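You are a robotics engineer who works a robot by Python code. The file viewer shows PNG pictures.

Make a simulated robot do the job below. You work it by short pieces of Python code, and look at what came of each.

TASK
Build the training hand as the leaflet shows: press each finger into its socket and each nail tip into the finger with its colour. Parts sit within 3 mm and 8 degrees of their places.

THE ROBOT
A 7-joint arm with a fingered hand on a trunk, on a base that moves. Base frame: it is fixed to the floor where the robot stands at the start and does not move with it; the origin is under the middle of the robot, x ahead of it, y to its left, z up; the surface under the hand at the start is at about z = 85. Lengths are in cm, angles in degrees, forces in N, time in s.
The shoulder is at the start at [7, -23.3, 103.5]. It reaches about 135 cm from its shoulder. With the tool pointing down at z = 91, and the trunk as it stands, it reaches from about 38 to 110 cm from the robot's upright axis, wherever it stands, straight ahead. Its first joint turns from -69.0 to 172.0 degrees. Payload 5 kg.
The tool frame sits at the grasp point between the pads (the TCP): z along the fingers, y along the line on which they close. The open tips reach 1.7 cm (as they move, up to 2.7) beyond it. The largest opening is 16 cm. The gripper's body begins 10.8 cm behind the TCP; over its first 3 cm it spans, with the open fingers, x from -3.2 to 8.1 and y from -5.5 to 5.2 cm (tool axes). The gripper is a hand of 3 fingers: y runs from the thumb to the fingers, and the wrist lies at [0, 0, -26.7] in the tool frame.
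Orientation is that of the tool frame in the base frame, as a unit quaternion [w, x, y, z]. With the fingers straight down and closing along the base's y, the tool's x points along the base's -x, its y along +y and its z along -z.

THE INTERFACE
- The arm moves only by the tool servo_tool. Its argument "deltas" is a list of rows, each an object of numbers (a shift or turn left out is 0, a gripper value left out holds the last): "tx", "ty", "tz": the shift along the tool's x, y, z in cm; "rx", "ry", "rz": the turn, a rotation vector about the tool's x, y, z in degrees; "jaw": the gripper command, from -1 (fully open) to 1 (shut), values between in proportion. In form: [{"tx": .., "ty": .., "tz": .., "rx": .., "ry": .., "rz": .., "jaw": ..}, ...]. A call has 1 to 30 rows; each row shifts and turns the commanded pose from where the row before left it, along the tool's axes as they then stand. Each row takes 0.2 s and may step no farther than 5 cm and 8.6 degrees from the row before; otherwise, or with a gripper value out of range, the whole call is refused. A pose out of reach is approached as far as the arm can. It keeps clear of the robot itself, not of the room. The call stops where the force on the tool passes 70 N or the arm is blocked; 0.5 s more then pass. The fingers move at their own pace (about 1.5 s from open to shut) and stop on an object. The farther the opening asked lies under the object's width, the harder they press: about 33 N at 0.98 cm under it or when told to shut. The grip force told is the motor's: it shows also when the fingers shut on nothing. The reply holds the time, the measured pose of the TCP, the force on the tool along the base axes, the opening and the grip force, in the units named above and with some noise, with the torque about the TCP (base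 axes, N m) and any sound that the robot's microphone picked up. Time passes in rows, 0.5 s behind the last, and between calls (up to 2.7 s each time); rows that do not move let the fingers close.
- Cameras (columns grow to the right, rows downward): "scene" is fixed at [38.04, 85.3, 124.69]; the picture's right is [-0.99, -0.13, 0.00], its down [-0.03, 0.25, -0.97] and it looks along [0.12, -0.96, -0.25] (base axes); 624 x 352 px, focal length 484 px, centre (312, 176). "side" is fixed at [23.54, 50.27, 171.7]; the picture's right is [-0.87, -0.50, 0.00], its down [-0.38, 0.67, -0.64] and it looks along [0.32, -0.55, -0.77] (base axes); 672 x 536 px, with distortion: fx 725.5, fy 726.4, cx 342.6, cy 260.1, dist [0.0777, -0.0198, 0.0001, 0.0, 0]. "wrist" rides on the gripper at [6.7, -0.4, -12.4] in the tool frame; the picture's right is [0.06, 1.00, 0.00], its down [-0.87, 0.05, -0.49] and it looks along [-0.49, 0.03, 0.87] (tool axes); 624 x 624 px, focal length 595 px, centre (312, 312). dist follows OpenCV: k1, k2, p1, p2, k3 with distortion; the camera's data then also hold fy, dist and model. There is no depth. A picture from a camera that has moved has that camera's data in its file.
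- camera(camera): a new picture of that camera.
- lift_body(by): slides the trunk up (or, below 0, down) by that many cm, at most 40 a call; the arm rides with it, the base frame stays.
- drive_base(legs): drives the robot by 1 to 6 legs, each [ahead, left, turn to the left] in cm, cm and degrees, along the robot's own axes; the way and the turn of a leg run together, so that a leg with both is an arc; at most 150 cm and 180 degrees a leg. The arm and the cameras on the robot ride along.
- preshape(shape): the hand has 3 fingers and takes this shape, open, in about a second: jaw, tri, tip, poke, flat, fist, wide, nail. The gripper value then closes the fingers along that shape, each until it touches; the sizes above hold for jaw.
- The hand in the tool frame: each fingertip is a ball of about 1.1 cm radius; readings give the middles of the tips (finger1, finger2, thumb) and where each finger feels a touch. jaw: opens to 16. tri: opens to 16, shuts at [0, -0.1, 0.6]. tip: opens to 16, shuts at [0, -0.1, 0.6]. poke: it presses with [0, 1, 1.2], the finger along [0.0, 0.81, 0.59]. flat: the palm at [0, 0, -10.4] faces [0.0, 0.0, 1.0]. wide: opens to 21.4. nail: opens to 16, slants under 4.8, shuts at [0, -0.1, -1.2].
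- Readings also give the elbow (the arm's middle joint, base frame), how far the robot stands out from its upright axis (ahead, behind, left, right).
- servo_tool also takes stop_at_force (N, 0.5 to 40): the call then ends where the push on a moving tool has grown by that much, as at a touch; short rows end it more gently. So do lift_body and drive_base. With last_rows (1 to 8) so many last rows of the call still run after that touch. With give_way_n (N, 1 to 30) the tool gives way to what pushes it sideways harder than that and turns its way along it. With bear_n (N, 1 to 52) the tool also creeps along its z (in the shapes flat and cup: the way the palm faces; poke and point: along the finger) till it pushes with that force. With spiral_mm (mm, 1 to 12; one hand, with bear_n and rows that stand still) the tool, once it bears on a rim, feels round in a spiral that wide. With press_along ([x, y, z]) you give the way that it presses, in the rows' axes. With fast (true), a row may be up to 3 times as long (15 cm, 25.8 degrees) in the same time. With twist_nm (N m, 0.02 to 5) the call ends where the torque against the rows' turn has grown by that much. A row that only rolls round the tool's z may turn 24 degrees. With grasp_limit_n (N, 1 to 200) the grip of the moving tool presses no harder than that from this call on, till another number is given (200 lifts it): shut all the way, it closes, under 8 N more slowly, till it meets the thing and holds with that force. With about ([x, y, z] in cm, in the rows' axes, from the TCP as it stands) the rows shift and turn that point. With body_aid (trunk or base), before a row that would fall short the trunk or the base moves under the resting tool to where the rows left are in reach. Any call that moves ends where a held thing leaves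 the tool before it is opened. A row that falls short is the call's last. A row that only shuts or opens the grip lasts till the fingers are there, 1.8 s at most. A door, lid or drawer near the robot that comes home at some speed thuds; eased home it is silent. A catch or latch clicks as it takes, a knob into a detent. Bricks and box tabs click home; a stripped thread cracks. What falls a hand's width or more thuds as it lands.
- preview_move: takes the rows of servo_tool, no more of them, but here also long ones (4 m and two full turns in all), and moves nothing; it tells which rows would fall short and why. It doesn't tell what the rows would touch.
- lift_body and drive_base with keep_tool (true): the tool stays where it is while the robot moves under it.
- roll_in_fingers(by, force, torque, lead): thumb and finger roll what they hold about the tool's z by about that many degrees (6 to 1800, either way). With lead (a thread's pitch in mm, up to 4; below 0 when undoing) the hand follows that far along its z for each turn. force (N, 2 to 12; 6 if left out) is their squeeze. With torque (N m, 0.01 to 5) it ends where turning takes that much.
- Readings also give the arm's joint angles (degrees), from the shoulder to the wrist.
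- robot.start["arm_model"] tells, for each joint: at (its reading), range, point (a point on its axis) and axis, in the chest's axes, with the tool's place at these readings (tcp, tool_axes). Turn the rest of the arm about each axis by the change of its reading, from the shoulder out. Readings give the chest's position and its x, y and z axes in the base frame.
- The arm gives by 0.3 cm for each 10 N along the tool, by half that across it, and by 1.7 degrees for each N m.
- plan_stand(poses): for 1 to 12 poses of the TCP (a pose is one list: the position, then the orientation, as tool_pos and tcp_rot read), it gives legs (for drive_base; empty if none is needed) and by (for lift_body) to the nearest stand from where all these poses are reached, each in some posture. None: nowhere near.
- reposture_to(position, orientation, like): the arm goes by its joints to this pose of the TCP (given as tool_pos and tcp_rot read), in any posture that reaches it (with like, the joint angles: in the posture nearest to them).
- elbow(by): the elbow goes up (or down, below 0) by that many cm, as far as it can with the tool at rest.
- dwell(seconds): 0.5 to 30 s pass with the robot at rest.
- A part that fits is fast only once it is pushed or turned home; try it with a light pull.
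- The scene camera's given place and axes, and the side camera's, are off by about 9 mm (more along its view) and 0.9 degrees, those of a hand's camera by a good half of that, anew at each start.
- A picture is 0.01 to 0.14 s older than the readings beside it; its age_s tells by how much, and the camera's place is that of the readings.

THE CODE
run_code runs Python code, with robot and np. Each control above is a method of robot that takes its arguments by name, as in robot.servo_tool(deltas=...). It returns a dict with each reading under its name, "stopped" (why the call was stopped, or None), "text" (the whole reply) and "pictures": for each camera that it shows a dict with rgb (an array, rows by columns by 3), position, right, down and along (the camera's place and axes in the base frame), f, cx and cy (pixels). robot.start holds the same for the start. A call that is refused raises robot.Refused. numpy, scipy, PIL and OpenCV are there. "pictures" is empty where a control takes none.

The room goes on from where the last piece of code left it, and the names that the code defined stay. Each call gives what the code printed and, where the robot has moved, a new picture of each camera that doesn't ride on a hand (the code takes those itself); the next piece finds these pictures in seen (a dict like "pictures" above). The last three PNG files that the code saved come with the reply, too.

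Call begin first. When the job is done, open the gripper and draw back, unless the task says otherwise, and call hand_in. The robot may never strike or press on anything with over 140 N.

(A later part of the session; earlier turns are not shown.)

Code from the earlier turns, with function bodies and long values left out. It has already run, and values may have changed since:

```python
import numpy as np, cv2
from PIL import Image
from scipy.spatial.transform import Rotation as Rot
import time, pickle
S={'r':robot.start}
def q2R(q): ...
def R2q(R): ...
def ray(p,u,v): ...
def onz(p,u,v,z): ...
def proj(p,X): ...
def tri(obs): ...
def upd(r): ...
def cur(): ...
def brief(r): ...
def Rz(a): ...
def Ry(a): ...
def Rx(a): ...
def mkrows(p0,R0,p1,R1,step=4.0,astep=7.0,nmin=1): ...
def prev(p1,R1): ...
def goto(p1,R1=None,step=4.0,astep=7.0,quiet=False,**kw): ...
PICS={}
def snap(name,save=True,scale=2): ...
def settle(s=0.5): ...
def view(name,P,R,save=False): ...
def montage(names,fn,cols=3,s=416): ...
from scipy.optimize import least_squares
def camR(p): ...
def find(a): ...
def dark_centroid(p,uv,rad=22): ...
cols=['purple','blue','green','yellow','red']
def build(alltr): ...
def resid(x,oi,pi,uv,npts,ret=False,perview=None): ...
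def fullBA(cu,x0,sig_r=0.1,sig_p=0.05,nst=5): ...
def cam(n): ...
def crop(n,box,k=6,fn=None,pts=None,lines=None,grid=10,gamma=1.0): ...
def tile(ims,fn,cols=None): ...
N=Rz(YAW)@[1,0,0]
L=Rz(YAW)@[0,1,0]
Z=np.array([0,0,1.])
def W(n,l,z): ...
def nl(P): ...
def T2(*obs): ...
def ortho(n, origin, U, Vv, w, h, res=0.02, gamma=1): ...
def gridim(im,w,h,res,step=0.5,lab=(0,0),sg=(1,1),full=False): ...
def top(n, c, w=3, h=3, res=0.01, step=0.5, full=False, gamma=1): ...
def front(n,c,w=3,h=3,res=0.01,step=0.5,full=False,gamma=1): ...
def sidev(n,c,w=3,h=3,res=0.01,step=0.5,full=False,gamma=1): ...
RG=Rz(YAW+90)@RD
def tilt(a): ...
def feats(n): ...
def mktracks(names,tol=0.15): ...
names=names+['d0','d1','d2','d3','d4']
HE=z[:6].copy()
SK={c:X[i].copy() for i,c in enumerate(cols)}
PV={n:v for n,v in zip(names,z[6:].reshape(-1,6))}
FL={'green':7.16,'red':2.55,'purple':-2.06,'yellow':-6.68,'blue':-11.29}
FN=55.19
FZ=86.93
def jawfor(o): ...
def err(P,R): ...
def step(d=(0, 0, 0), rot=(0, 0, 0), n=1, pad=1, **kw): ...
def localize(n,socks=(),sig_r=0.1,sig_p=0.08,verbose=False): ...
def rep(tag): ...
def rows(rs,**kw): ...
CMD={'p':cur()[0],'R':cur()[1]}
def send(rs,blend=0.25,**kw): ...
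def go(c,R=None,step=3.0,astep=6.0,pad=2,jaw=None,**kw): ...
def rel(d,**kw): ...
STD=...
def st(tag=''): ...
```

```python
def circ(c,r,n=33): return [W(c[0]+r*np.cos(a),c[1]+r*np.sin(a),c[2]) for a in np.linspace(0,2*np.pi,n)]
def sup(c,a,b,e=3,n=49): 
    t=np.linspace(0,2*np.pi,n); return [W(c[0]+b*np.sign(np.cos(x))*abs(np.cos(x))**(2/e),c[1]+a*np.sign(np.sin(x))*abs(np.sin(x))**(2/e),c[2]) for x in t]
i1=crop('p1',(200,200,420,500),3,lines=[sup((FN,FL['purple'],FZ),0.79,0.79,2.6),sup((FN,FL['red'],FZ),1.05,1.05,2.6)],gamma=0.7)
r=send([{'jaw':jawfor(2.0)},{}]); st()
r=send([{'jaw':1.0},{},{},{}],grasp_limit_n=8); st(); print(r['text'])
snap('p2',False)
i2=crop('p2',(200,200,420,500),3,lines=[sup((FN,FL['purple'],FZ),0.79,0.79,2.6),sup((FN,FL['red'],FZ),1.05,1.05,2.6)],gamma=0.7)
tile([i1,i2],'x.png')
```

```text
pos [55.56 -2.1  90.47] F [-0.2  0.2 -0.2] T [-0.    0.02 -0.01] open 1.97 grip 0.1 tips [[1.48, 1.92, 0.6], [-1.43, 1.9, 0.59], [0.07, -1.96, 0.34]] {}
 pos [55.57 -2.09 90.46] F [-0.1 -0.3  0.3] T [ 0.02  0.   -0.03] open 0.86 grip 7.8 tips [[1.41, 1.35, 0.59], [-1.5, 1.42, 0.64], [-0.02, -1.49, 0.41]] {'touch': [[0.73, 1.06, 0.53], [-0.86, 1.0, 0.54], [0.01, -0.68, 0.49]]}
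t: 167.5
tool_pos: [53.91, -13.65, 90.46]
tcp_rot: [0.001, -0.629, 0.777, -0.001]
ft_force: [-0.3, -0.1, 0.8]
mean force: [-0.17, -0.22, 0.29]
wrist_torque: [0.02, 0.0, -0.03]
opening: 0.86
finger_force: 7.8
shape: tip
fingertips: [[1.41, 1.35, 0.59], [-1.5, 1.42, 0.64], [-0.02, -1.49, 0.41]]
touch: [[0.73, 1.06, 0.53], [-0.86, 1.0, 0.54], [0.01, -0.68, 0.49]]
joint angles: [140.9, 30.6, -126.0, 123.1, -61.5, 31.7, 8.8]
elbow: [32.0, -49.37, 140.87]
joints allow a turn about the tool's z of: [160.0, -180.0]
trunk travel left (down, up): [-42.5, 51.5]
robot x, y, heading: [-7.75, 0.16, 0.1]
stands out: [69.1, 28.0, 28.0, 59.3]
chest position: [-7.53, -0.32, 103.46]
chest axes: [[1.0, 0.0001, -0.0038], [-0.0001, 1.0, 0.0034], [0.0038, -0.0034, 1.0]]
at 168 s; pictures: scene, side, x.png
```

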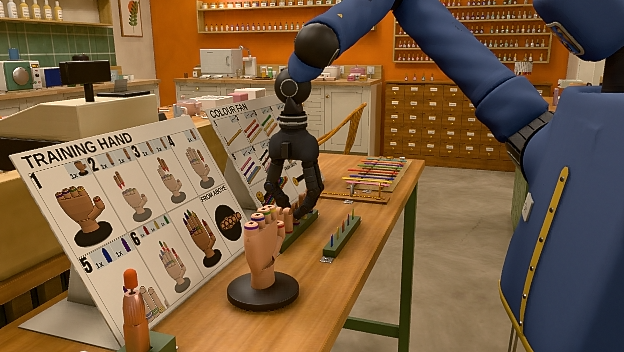

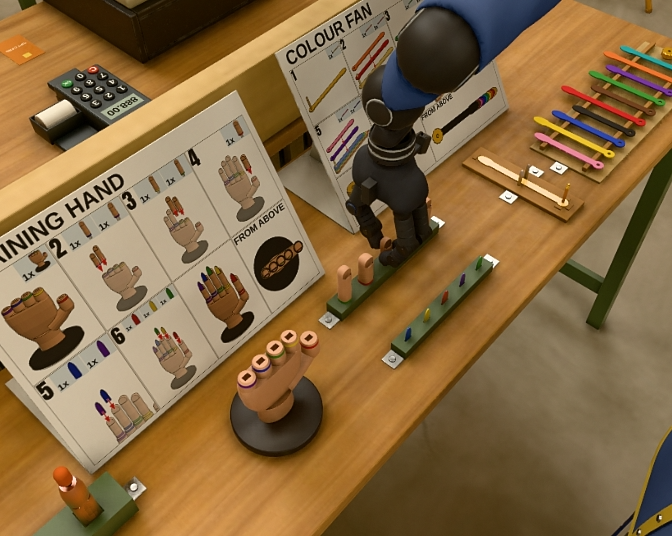

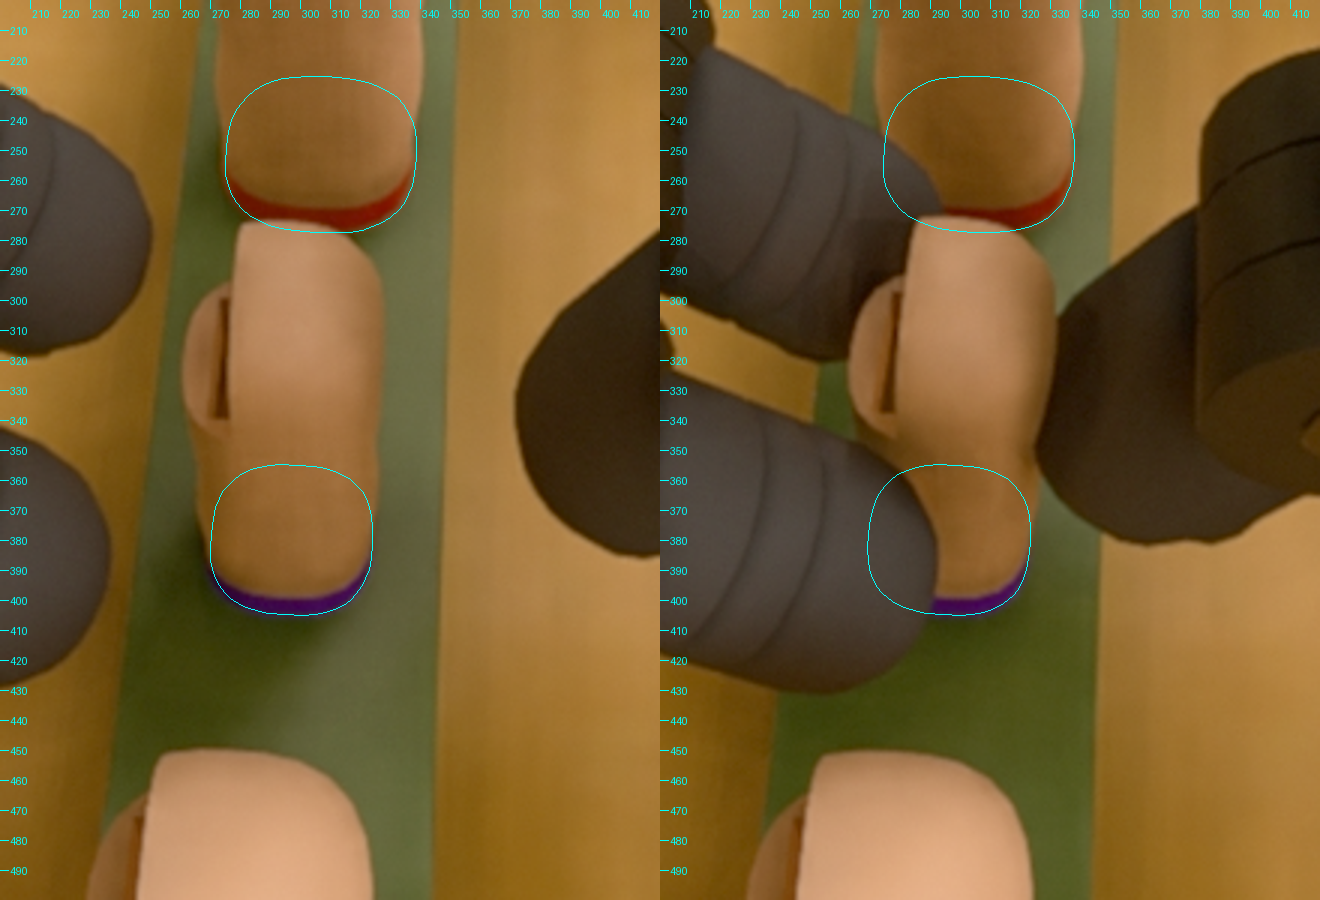

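```python
r=send([{'jaw':1.0},{},{}],grasp_limit_n=16); st()
snap('p3',False)
G0=cur()
r=rel((0,0,0.6),step=0.2); st()
r=rel((0,0,1.4),step=0.3); st()
r=rel((0,0,6),step=1.0); st()
snap('p4',False)
i1=crop('p3',(200,200,420,500),3,gamma=0.7); i2=crop('p4',(200,200,420,500),3,gamma=0.7); tile([i1,i2],'x.png')
def ext(k=8,w=45,up=40,dn=50,fn='e.png',P=None):
    ims=[]
    for c in ['scene','side']:
        p=robot.camera(camera=c)['pictures'][c]; PICS[c]=p
        u,v=proj(p,cur()[0] if P is None else P); ims.append(crop(p,(u-w,v-up,u+w,v+dn),k,gamma=0.8))
    tile(ims,fn)
ext()
```

```text
pos [55.57 -2.09 90.47] F [0.5 0.  0.1] T [ 0.02 -0.02  0.  ] open 0.58 grip 15.9 tips [[1.48, 0.93, 0.51], [-1.47, 0.98, 0.54], [-0.07, -1.05, 0.3]] {'touch': [[0.79, 1.08, 0.26], [-0.87, 1.07, 0.29], [0.0, -0.08, 0.47]]}
 pos [55.51 -2.15 91.26] F [-0.2 -0.3 -0. ] T [0.   0.   0.04] open 0.57 grip 16.2 tips [[1.48, 0.93, 0.51], [-1.47, 0.98, 0.54], [-0.07, -1.05, 0.3]] {'touch': [[0.81, 1.01, 0.24], [-0.76, 1.1, 0.33], [0.08, -0.16, 0.32]]}
 pos [55.52 -2.11 92.52] F [ 0.  -0.3 -0.2] T [ 0.02 -0.01  0.  ] open 0.57 grip 16.2 tips [[1.48, 0.93, 0.51], [-1.47, 0.98, 0.54], [-0.07, -1.05, 0.3]] {'touch': [[0.78, 1.03, 0.26], [-0.79, 1.15, 0.25], [0.04, -0.13, 0.29]]}
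 pos [55.56 -2.11 98.58] F [-0.2 -0.4 -0.3] T [-0.02  0.04 -0.02] open 0.57 grip 15.4 tips [[1.48, 0.93, 0.51], [-1.47, 0.98, 0.54], [-0.07, -1.05, 0.3]] {'touch': [[0.81, 1.02, 0.28], [-0.78, 1.1, 0.28], [-0.01, -0.1, 0.29]]}
at 173 s; pictures: scene, side, x.png, e.png
```

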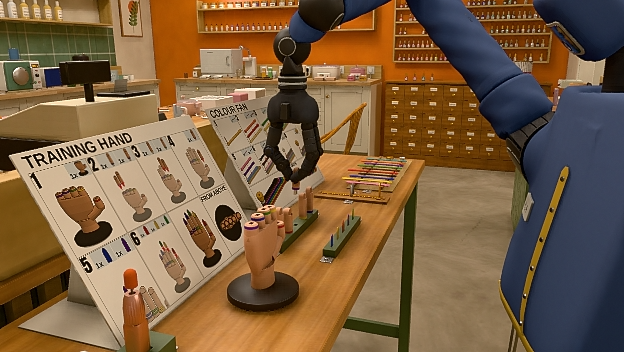

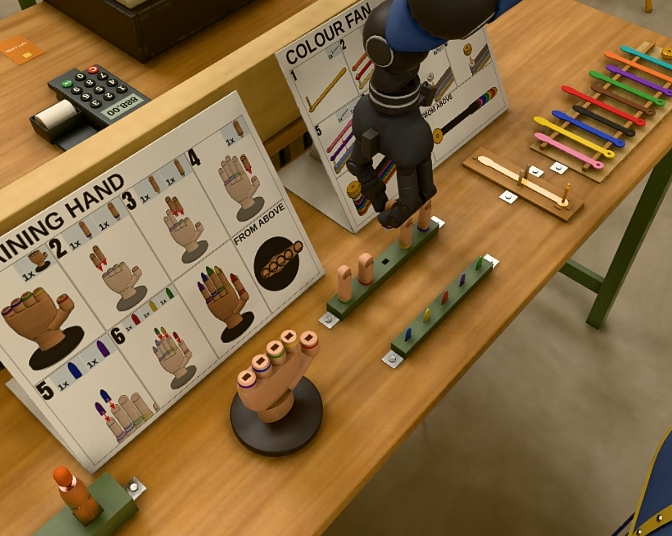

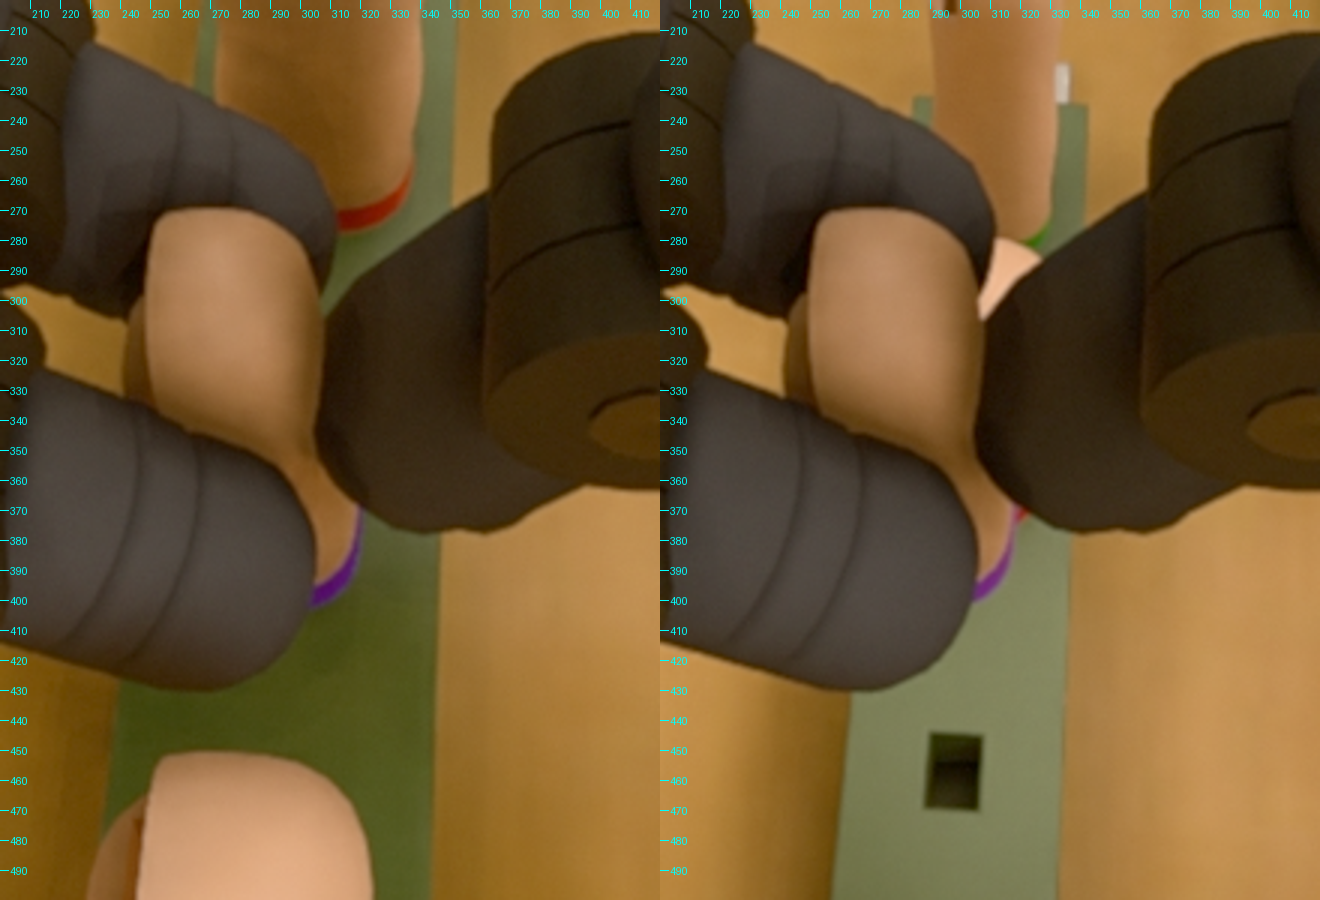

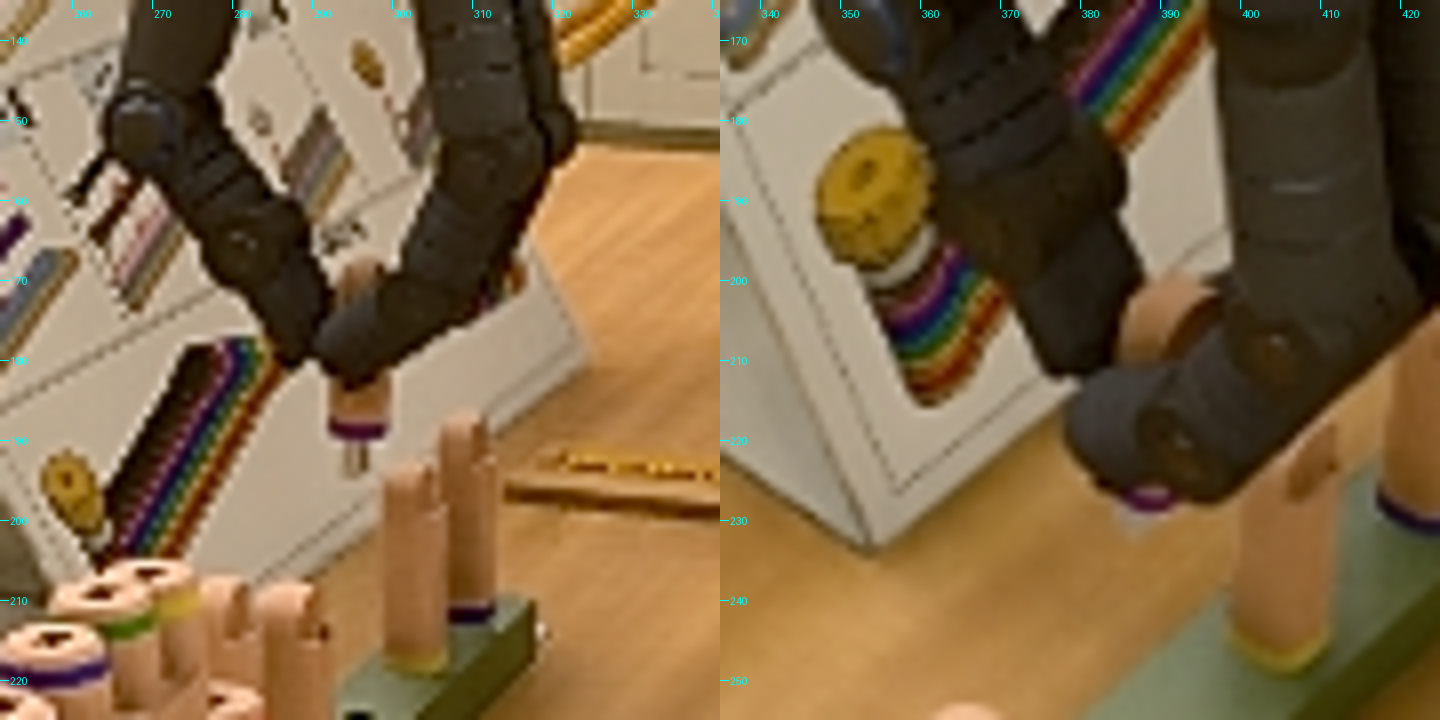

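```python
ims=[top('c6',(50.227,nl(SK[c])[1],SK[c][2]),2.4,2.4,0.008,0.2) for c in ['purple','green','red']]
ims+=[top('c11',(50.227,nl(SK[c])[1],SK[c][2]),2.4,2.4,0.008,0.2) for c in ['purple','green']]
localize('p4',verbose=True)
ims+=[top('p4',(FN,FL['purple'],FZ),2.4,2.4,0.008,0.2,gamma=0.6)]
tile([i.resize((450,450),Image.BICUBIC) for i in ims],'s.png',3)
ims=[front('d1',(FN,FL['purple'],89.6),2.6,6.4,0.007,0.5),front('d2',(FN,FL['purple'],89.6),2.6,6.4,0.007,0.5),sidev('p1',(FN,FL['purple'],89.6),2.6,6.4,0.007,0.5),top('d4',(FN,FL['purple'],90.6),2.6,2.6,0.007,0.2)]
tile(ims,'f.png')
```

```text
p4 29 [ 0.107  0.036  0.03  -0.051 -0.033  0.121]
at 173 s; pictures: s.png, f.png
```

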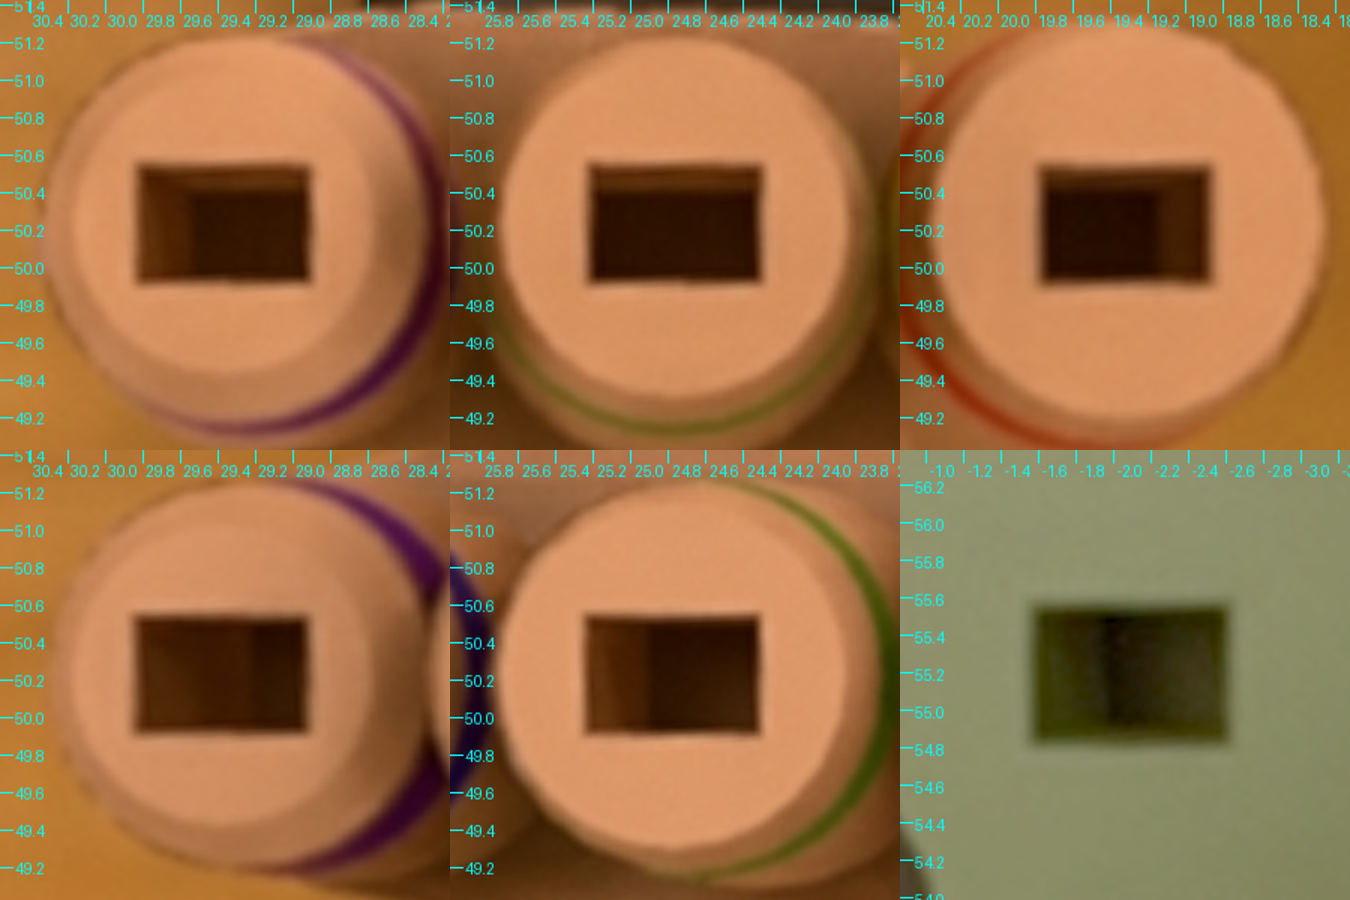

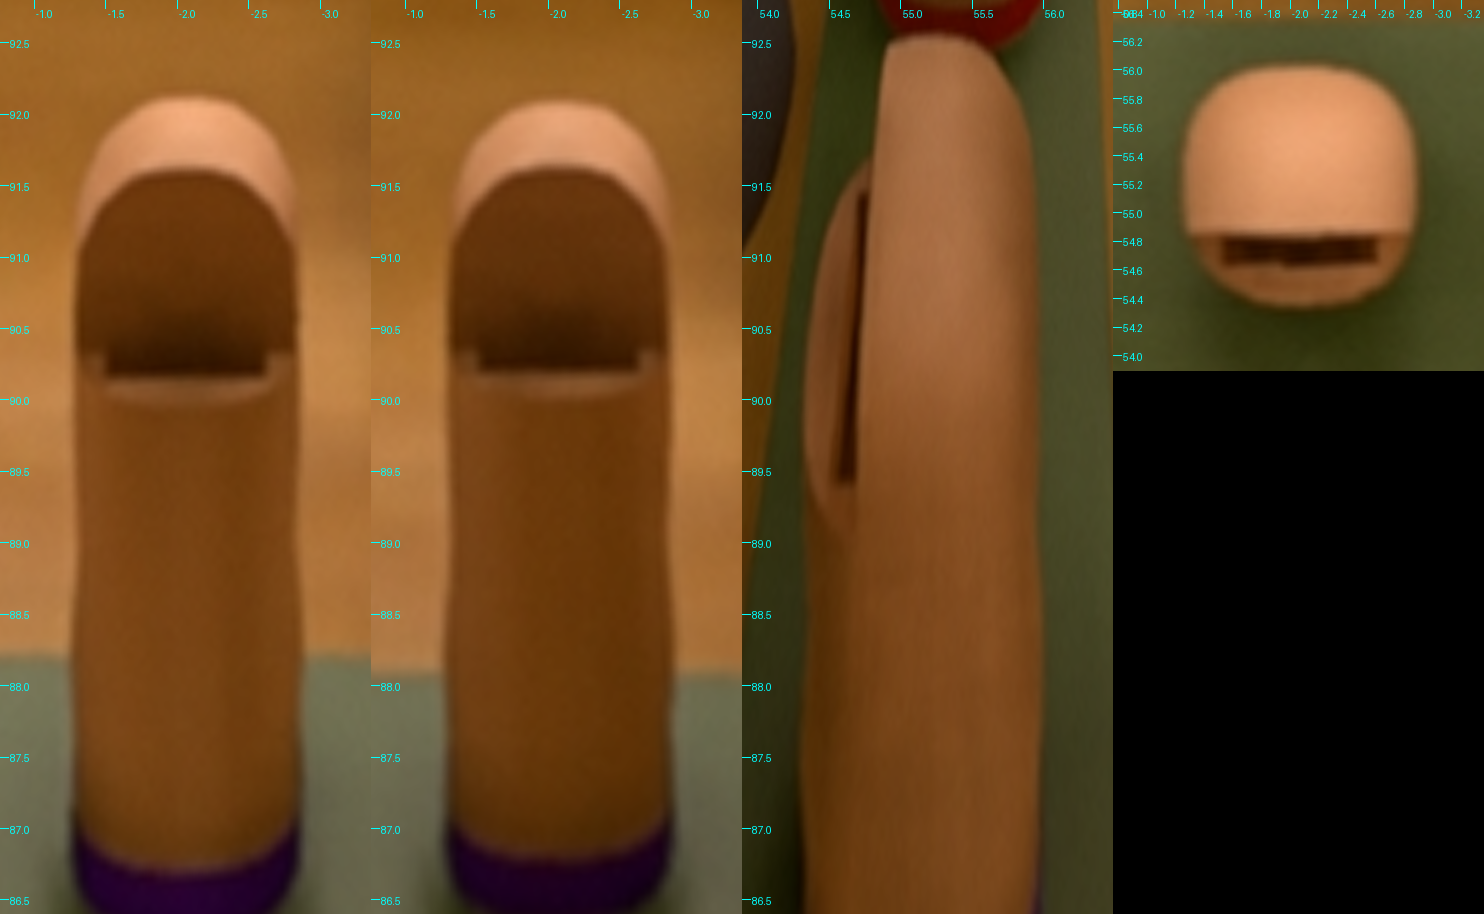

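```python
RW=np.stack([N,L,Z],1)   # row frame -> base
def toolpose(n):
    # corrected tool pose implied by the corrected camera of picture n
    p=PICS[n]; c=cam(n); Rc=camR(c); R=Rc@CAMT[1].T; return c['position']-R@CAMT[0],R
# camera in tool frame (mean over calibration pictures)
ps=[];Rs=[]
for n in names:
    p=PICS[n]; ps.append(p['tR'].T@(p['position']-p['tp'])); Rs.append(p['tR'].T@camR(p))
Rm=Rot.from_matrix(np.array(Rs)).mean().as_matrix(); pm=np.mean(ps,0)
CAMT=(pm+Rm@HE[3:6],Rm@Rot.from_rotvec(HE[:3],degrees=True).as_matrix()); print(CAMT[0])
def toolcam(n):
    R=CAMT[1]; return dict(rgb=PICS[n]['rgb'],position=CAMT[0],right=R[:,0],down=R[:,1],along=R[:,2],f=594.7,cx=312.,cy=312.)
R_TP=RG.T@RW  # part axes (n,l,z) in tool frame when upright
def sec(a,b,h,e=2.6,n=49,cut=None):
    t=np.linspace(0,2*np.pi,n); P=np.stack([b*np.sign(np.cos(t))*abs(np.cos(t))**(2/e),a*np.sign(np.sin(t))*abs(np.sin(t))**(2/e),h+0*t],1)
    if cut is not None: P[:,0]=np.maximum(P[:,0],-cut)
    return P
FM={'purple':dict(a=0.79,b=0.81,H=4.97,sh=3.68,cut=0.35,w=1.12)}
def fmodel(c):
    m=FM[c];a,b,H,sh,cut=m['a'],m['b'],m['H'],m['sh'],m['cut']
    Ls=[sec(a,b,0),sec(a,b,0.3),sec(a,b,sh,2.8)]
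    for dh,s in [(0.8,0.98),(0.45,0.87),(0.2,0.66),(0.05,0.38)]: Ls.append(sec(a*s,b*s,H-dh,2.8,cut=cut))
    w=m['w']/2; Ls.append(np.array([[-cut,w,sh],[-cut,-w,sh],[-cut-.21,-w,sh],[-cut-.21,w,sh],[-cut,w,sh]]))
    Ls.append(np.array([[.3,.45,-1.05],[.3,-.45,-1.05],[-.3,-.45,-1.05],[-.3,.45,-1.05],[.3,.45,-1.05]]))
    return Ls
def partT(h):  # h=(x,y,z,rx,ry,rz) of base centre in tool frame
    return np.array(h[:3]),Rot.from_rotvec(h[3:],degrees=True).as_matrix()@R_TP
def over(n,Ls,h,box=(230,255,350,430),k=6,gamma=0.65):
    p,R=partT(h); return crop(toolcam(n),box,k,lines=[p+l@R.T for l in Ls],gamma=gamma)
tp,tR=toolpose('p1'); h0=np.r_[tR.T@(W(FN,FL['purple'],FZ)-tp),Rot.from_matrix(tR.T@RW@R_TP.T).as_rotvec(degrees=True)]; print(h0)
h=[-0.04,0.52,3.45,5,0,0]
tile([over('p1',fmodel('purple'),h0),over('p4',fmodel('purple'),h)],'x.png')
```

```text
[  6.87412653  -0.51251439 -12.52822701]
[ 0.01325098  0.26251504  3.58632974 -0.28042941  0.04056159 -0.0457982 ]
at 173 s; pictures: x.png
```

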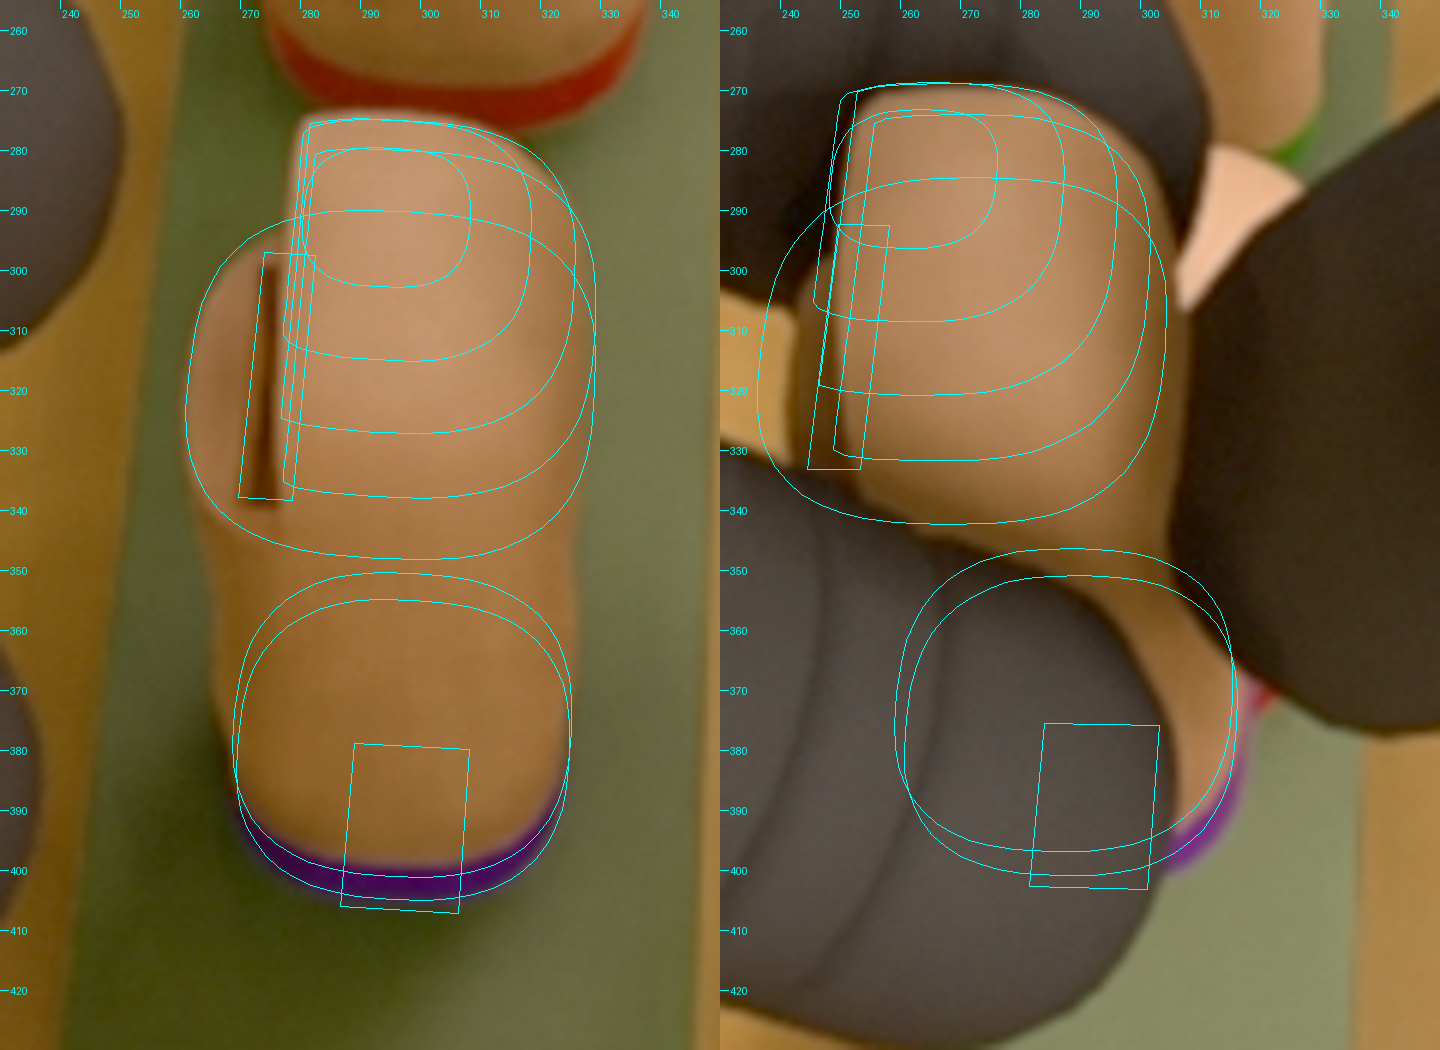

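```python
from scipy.spatial import ConvexHull
from scipy.ndimage import map_coordinates, gaussian_filter
def dense_model(c):
    m=FM[c];a,b,H,sh,cut=m['a'],m['b'],m['H'],m['sh'],m['cut']
    prof=np.array([(1.3,0.985),(1.0,0.985),(0.8,0.965),(0.6,0.925),(0.45,0.87),(0.3,0.775),(0.2,0.68),(0.1,0.53),(0.04,0.36)])
    dome=np.vstack([sec(a*s,b*s,H-dh*m.get('ds',1) if dh<1.2 else sh,2.8,97,cut) for dh,s in prof])
    return {'dome':dome,'shelf':sec(a*0.985,b*0.985,sh,2.8,97),'ring':np.vstack([sec(a,b,0,2.6,97),sec(a,b,0.3,2.6,97)])}
def sdist(poly,pts):
    hull=ConvexHull(poly); return (pts@hull.equations[:,:2].T+hull.equations[:,2]).max(1)
def refine_edge(rgb,pts,poly,rng=2.5):
    hull=ConvexHull(poly); E=hull.equations; j=(pts@E[:,:2].T+E[:,2]).argmax(1); nrm=E[j,:2]; out=[]
    im=(rgb/255.)**1.0
    for p,nv in zip(pts,nrm):
        s=np.arange(-rng,rng+.01,0.1); tv=np.array([-nv[1],nv[0]]); prof=0
        for t in (-1.5,0,1.5):
            q=p+s[:,None]*nv+t*tv-0.5; prof=prof+np.stack([map_coordinates(im[...,k],[q[:,1],q[:,0]],order=3) for k in range(3)],1)
        g=np.linalg.norm(np.gradient(prof,axis=0),axis=1); g=np.convolve(g,np.ones(5),'same'); out.append(p+s[g.argmax()]*nv)
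    return np.array(out)
def fitpose(n,M,obs,h,sig,ref=True):
    C=toolcam(n); h=np.array(h,float); sig=np.array(sig)
    def pr(h,k): p,R=partT(h); return proj(C,p+M[k]@R.T)
    obs={k:(refine_edge(C['rgb'],np.array(v,float),pr(h,k)) if ref else np.array(v,float)) for k,v in obs.items()}
    s=least_squares(lambda x:np.r_[np.concatenate([sdist(pr(x,k),v) for k,v in obs.items()])/0.5,(x-h)/sig],h,diff_step=None,x_scale=sig,loss='soft_l1')
    print(np.round(s.x,3),'res',np.round(s.fun[:-6]*0.5,1))
    return s.x
def px(L,x0=230,y0=255,k=6,off=0): return [((X-off)/k+x0,Y/k+y0) for X,Y in L]
M=dense_model('purple')
o1={'dome':px([(298,130),(320,113),(380,108),(440,115),(500,135),(550,175),(582,230),(588,300),(586,370),(291,190),(285,260),(281,330),(277,400),(277,460)]),
    'shelf':px([(240,255),(200,320),(186,400),(190,470)]),'ring':px([(245,845),(290,880),(350,898),(420,903),(490,888),(540,850),(565,800)])}
hh=fitpose('p1',M,o1,h0,[1,1,0.02,10,10,10])
o4={'dome':px([(850,125),(865,100),(900,87),(950,85),(1000,90),(1060,105),(1110,135),(1150,180),(1172,240),(838,170),(834,250),(835,350),(840,420),(848,470)],off=720),
    'shelf':px([(805,290),(790,360),(788,420)],off=720),'ring':px([(1248,760),(1240,805),(1220,840),(1190,865),(1172,875)],off=720)}
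h=fitpose('p4',M,o4,[-0.01,0.46,3.48,4.7,0,0],[1,1,0.02,10,10,10])
tile([over('p1',fmodel('purple'),hh),over('p4',fmodel('purple'),h)],'x.png')
```

```text
[ 0.031  0.299  3.591 -0.554  0.346  0.543] res [ 0.1  0.2  0.4  0.2 -0.1 -0.5  0.4 -0.3 -0.2  0.1 -0.1 -0.1 -0.   0.
 -1.3 -0.6 -0.2  0.5 -0.5 -0.5  0.7  0.3 -0.3  0.1 -1. ]
[0.007 0.469 3.481 4.426 0.294 1.452] res [ 0.9  0.  -0.3 -0.   0.1 -0.1 -0.1  0.3  1.7  1.   0.4 -0.3  0.   0.3
 -0.5 -0.7 -0.5 -1.8 -0.   0.  -0.   0.1]
at 173 s; pictures: x.png
```

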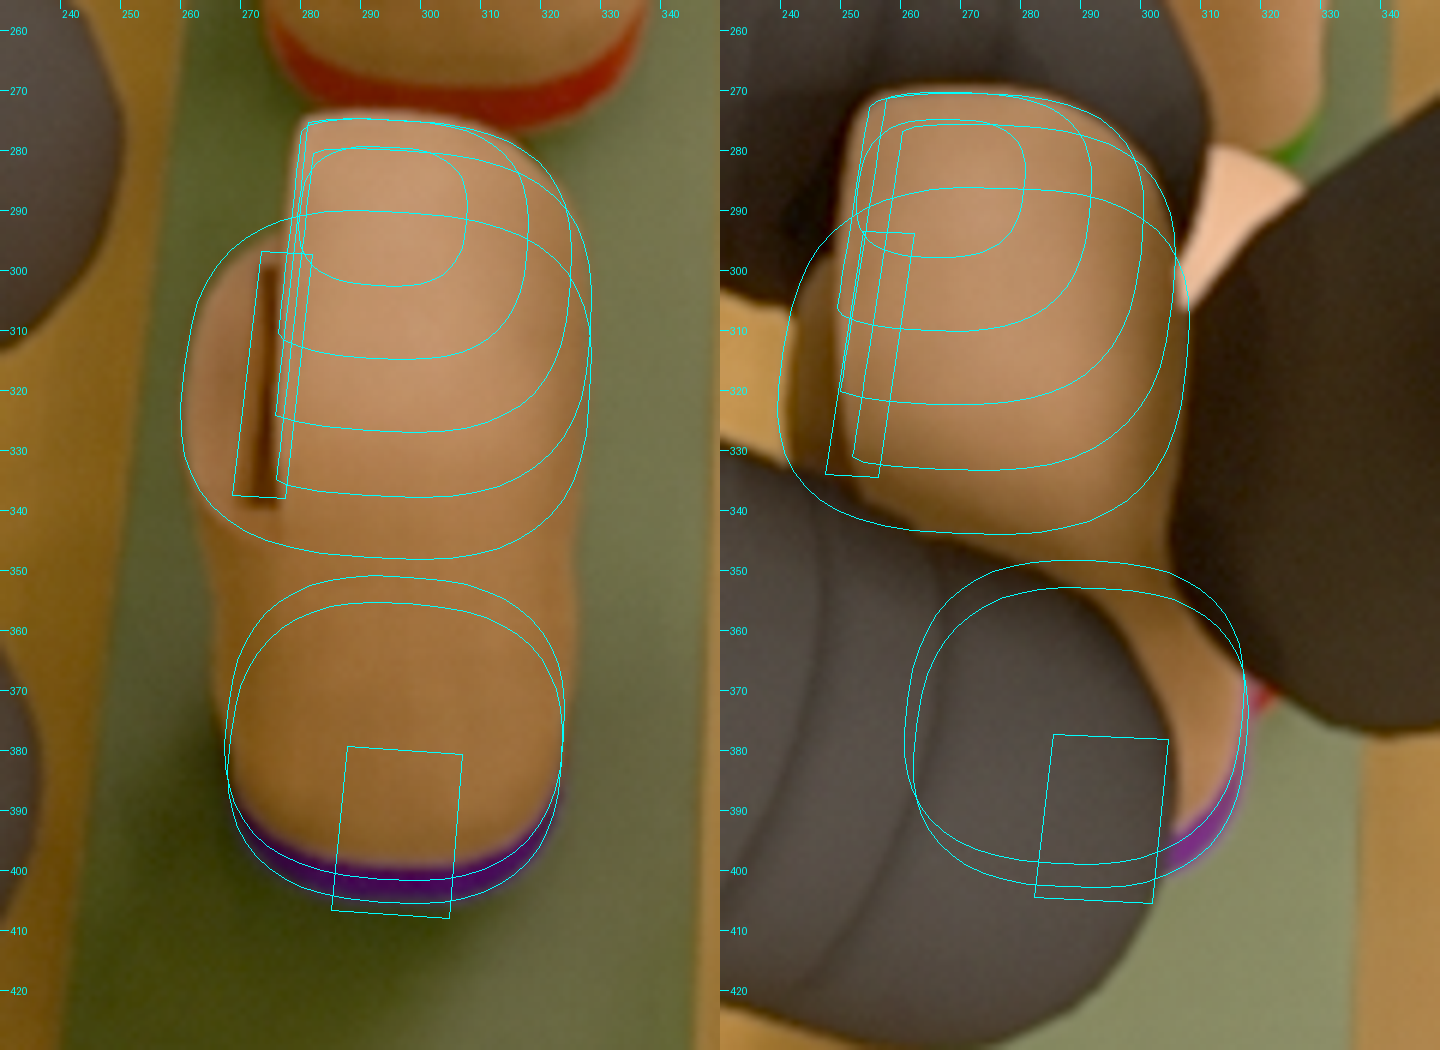

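```python
H=np.array([0.0,0.46,3.48,4.6,0,0]); PEG=1.05
def tool_for(base_nlz,h,rot=(0,0,0)):
    p,Rp=partT(h); Rw=Rot.from_rotvec(W(*rot),degrees=True).as_matrix()@RW
    R=Rw@Rp.T; return nl(W(*base_nlz)-R@p),R
def part_now(n,h,off=(0,0,0)):
    tp,tR=toolpose(n); p,Rp=partT(h)
    return nl(tp+tR@(p+Rp@np.array(off))),Rot.from_matrix(RW.T@tR@Rp).as_rotvec(degrees=True)
def look(n,c,socks,h=None,tip=None):
    snap(n,False); k=localize(n,socks)
    t,a=part_now(n,H if h is None else h,(0,0,-(PEG if tip is None else tip))); e=t-(nl(SK[c]) if isinstance(c,str) else np.array(c))
    print('  look',n,'tip-sock',np.round(e,3),'ang',np.round(a,1),'nf',k and k[1],'dv',np.round(PV.get(n,np.zeros(6)),2))
    return e,a
rel((0,0,9.5))
c='purple'; s=nl(SK[c])
P,R=tool_for(s+[0,0,PEG+3],H); go(P,R); st()
P,R=tool_for(s+[0,0,PEG+0.6],H); go(P,R,step=0.8,stop_at_force=4); st()
e,a=look('q0',c,['green','yellow','red'])
Image.fromarray(PICS['q0']['rgb']).resize((1248,1248),Image.LANCZOS).save('w.png')
ext(12,30,30,30,P=SK[c]+[0,0,1])
```

```text
pos [ 50.96  29.42 106.43] F [-0.1  0.9  0.2] T [ 0.03  0.01 -0.01] open 0.54 grip 15.7 tips [[1.48, 0.93, 0.51], [-1.47, 0.98, 0.54], [-0.07, -1.05, 0.3]] {'touch': [[0.79, 1.03, 0.3], [-0.75, 0.94, 0.31], [-0.02, -0.12, 0.31]]}
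 pos [ 51.    29.42 104.03] F [-0.1  0.3  0.2] T [-0.02  0.03  0.03] open 0.54 grip 16.0 tips [[1.48, 0.93, 0.51], [-1.47, 0.98, 0.54], [-0.07, -1.05, 0.3]] {'touch': [[0.77, 0.97, 0.26], [-0.85, 1.04, 0.3], [0.06, -0.04, 0.33]]}
  look q0 tip-sock [-0.02   0.031  0.663] ang [ 0.   0.2 -0.1] nf 57 dv [ 0.02 -0.01 -0.03  0.08 -0.07  0.13]
at 178 s; pictures: scene, side, w.png, e.png
```

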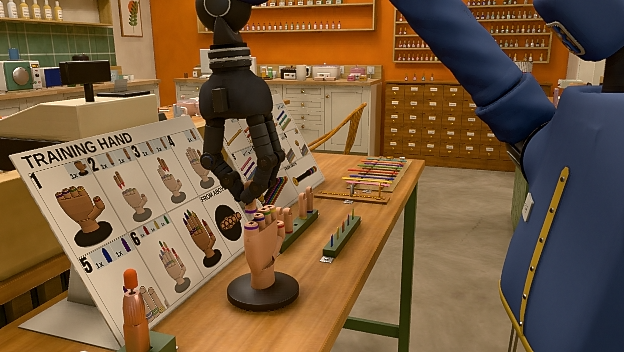

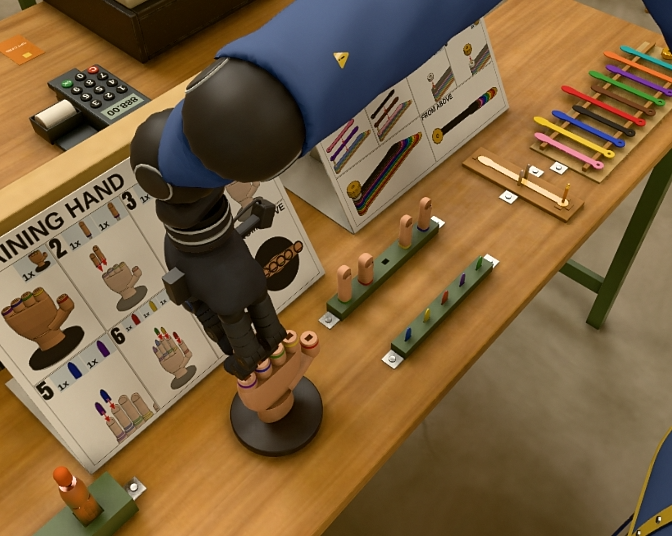

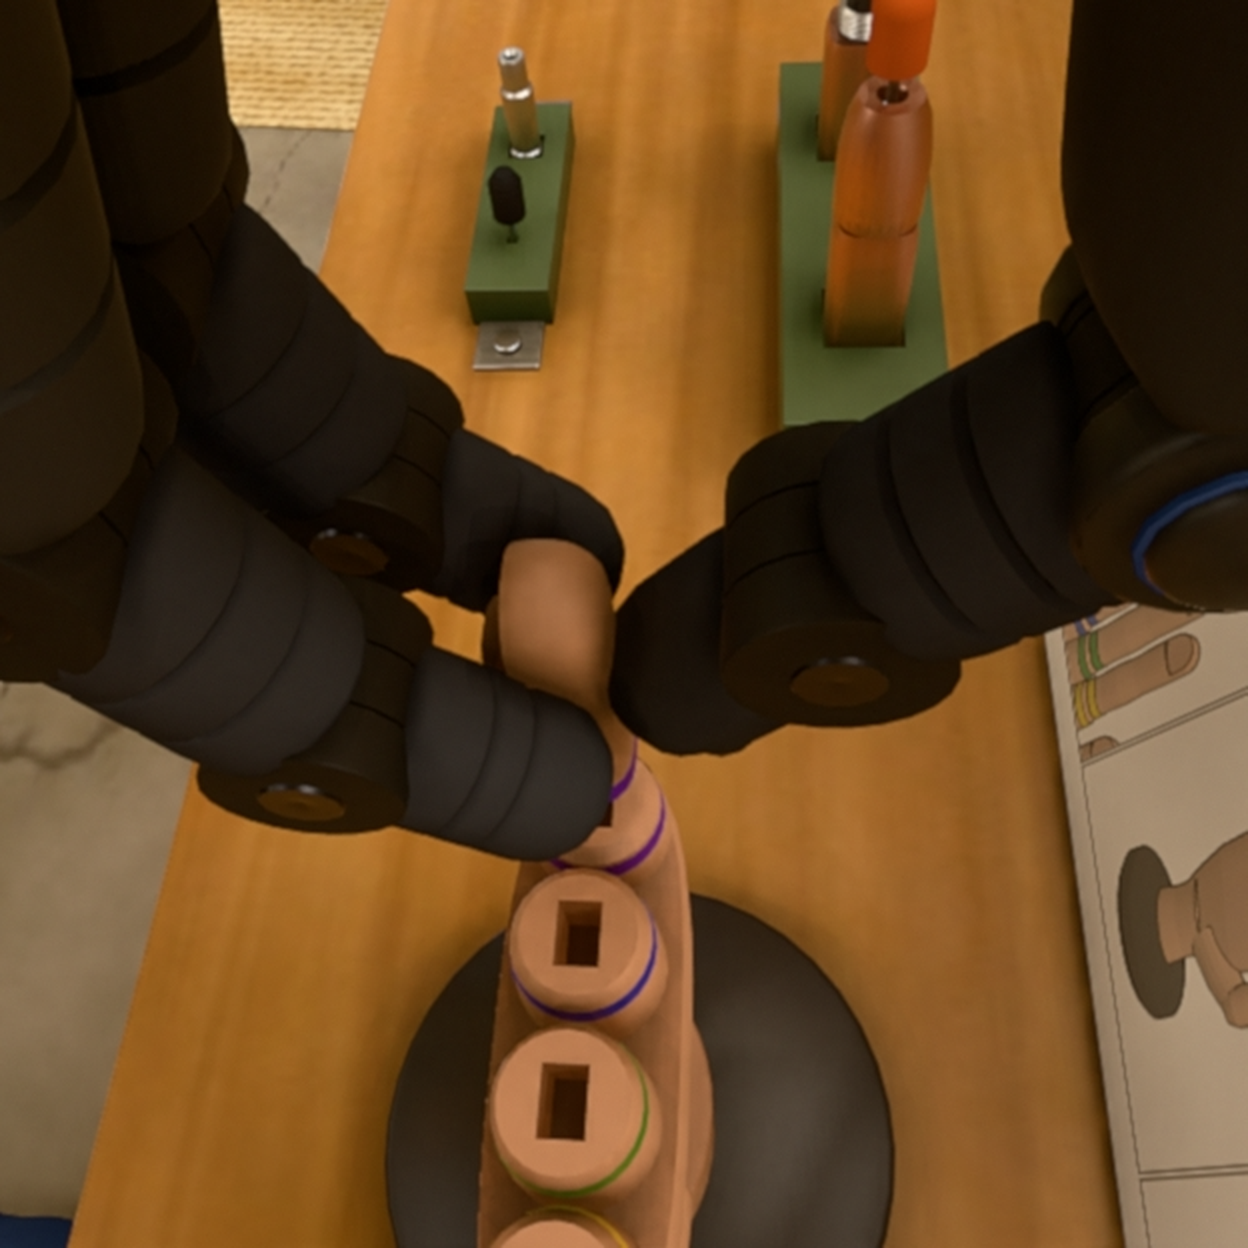

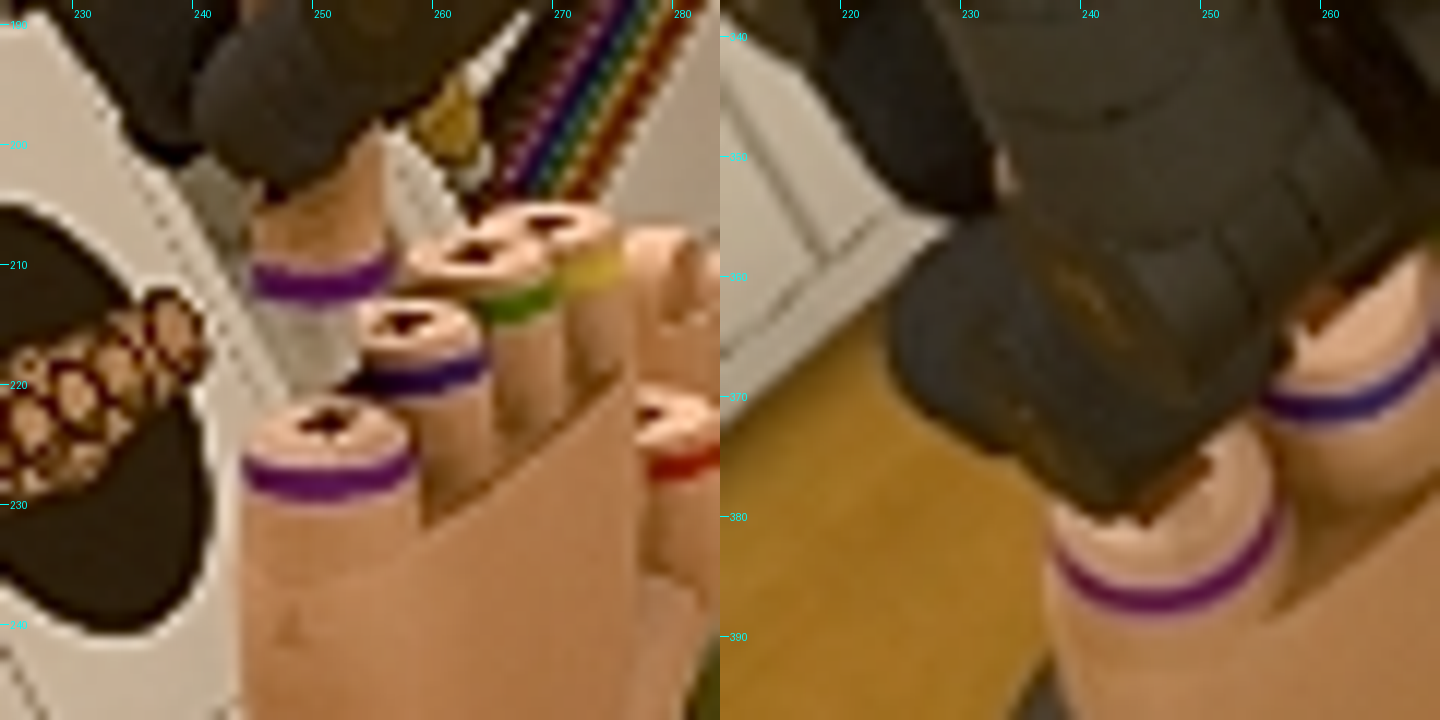

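```python
r=rel((0,0,-1.1),step=0.1,stop_at_force=3); st()
settle(1.0); st()
e,a=look('q1',c,['blue','green','yellow','red'])
tile([over('q0',fmodel('purple'),H),over('q1',fmodel('purple'),H)],'x.png')
ext(12,30,30,30,P=SK[c]+[0,0,1])
```

```text
pos [ 50.94  29.4  102.9 ] F [-0.2 -0.2 -0.1] T [ 0.01 -0.02  0.01] open 0.54 grip 15.8 tips [[1.48, 0.93, 0.51], [-1.47, 0.98, 0.54], [-0.07, -1.05, 0.3]] {'touch': [[0.82, 1.03, 0.31], [-0.71, 0.95, 0.34], [0.04, -0.07, 0.29]]}
 pos [ 50.94  29.4  102.9 ] F [ 0.1 -0.  -0.1] T [ 0.03 -0.01  0.01] open 0.54 grip 16.1 tips [[1.48, 0.93, 0.51], [-1.47, 0.98, 0.54], [-0.07, -1.05, 0.3]] {'touch': [[0.83, 0.99, 0.38], [-0.76, 1.02, 0.46], [0.0, -0.16, 0.27]]}
  look q1 tip-sock [-0.058  0.103 -0.521] ang [ 0.   0.1 -0.1] nf 56 dv [ 0.04  0.02  0.01 -0.06 -0.04  0.02]
at 182 s; pictures: scene, side, x.png, e.png
```

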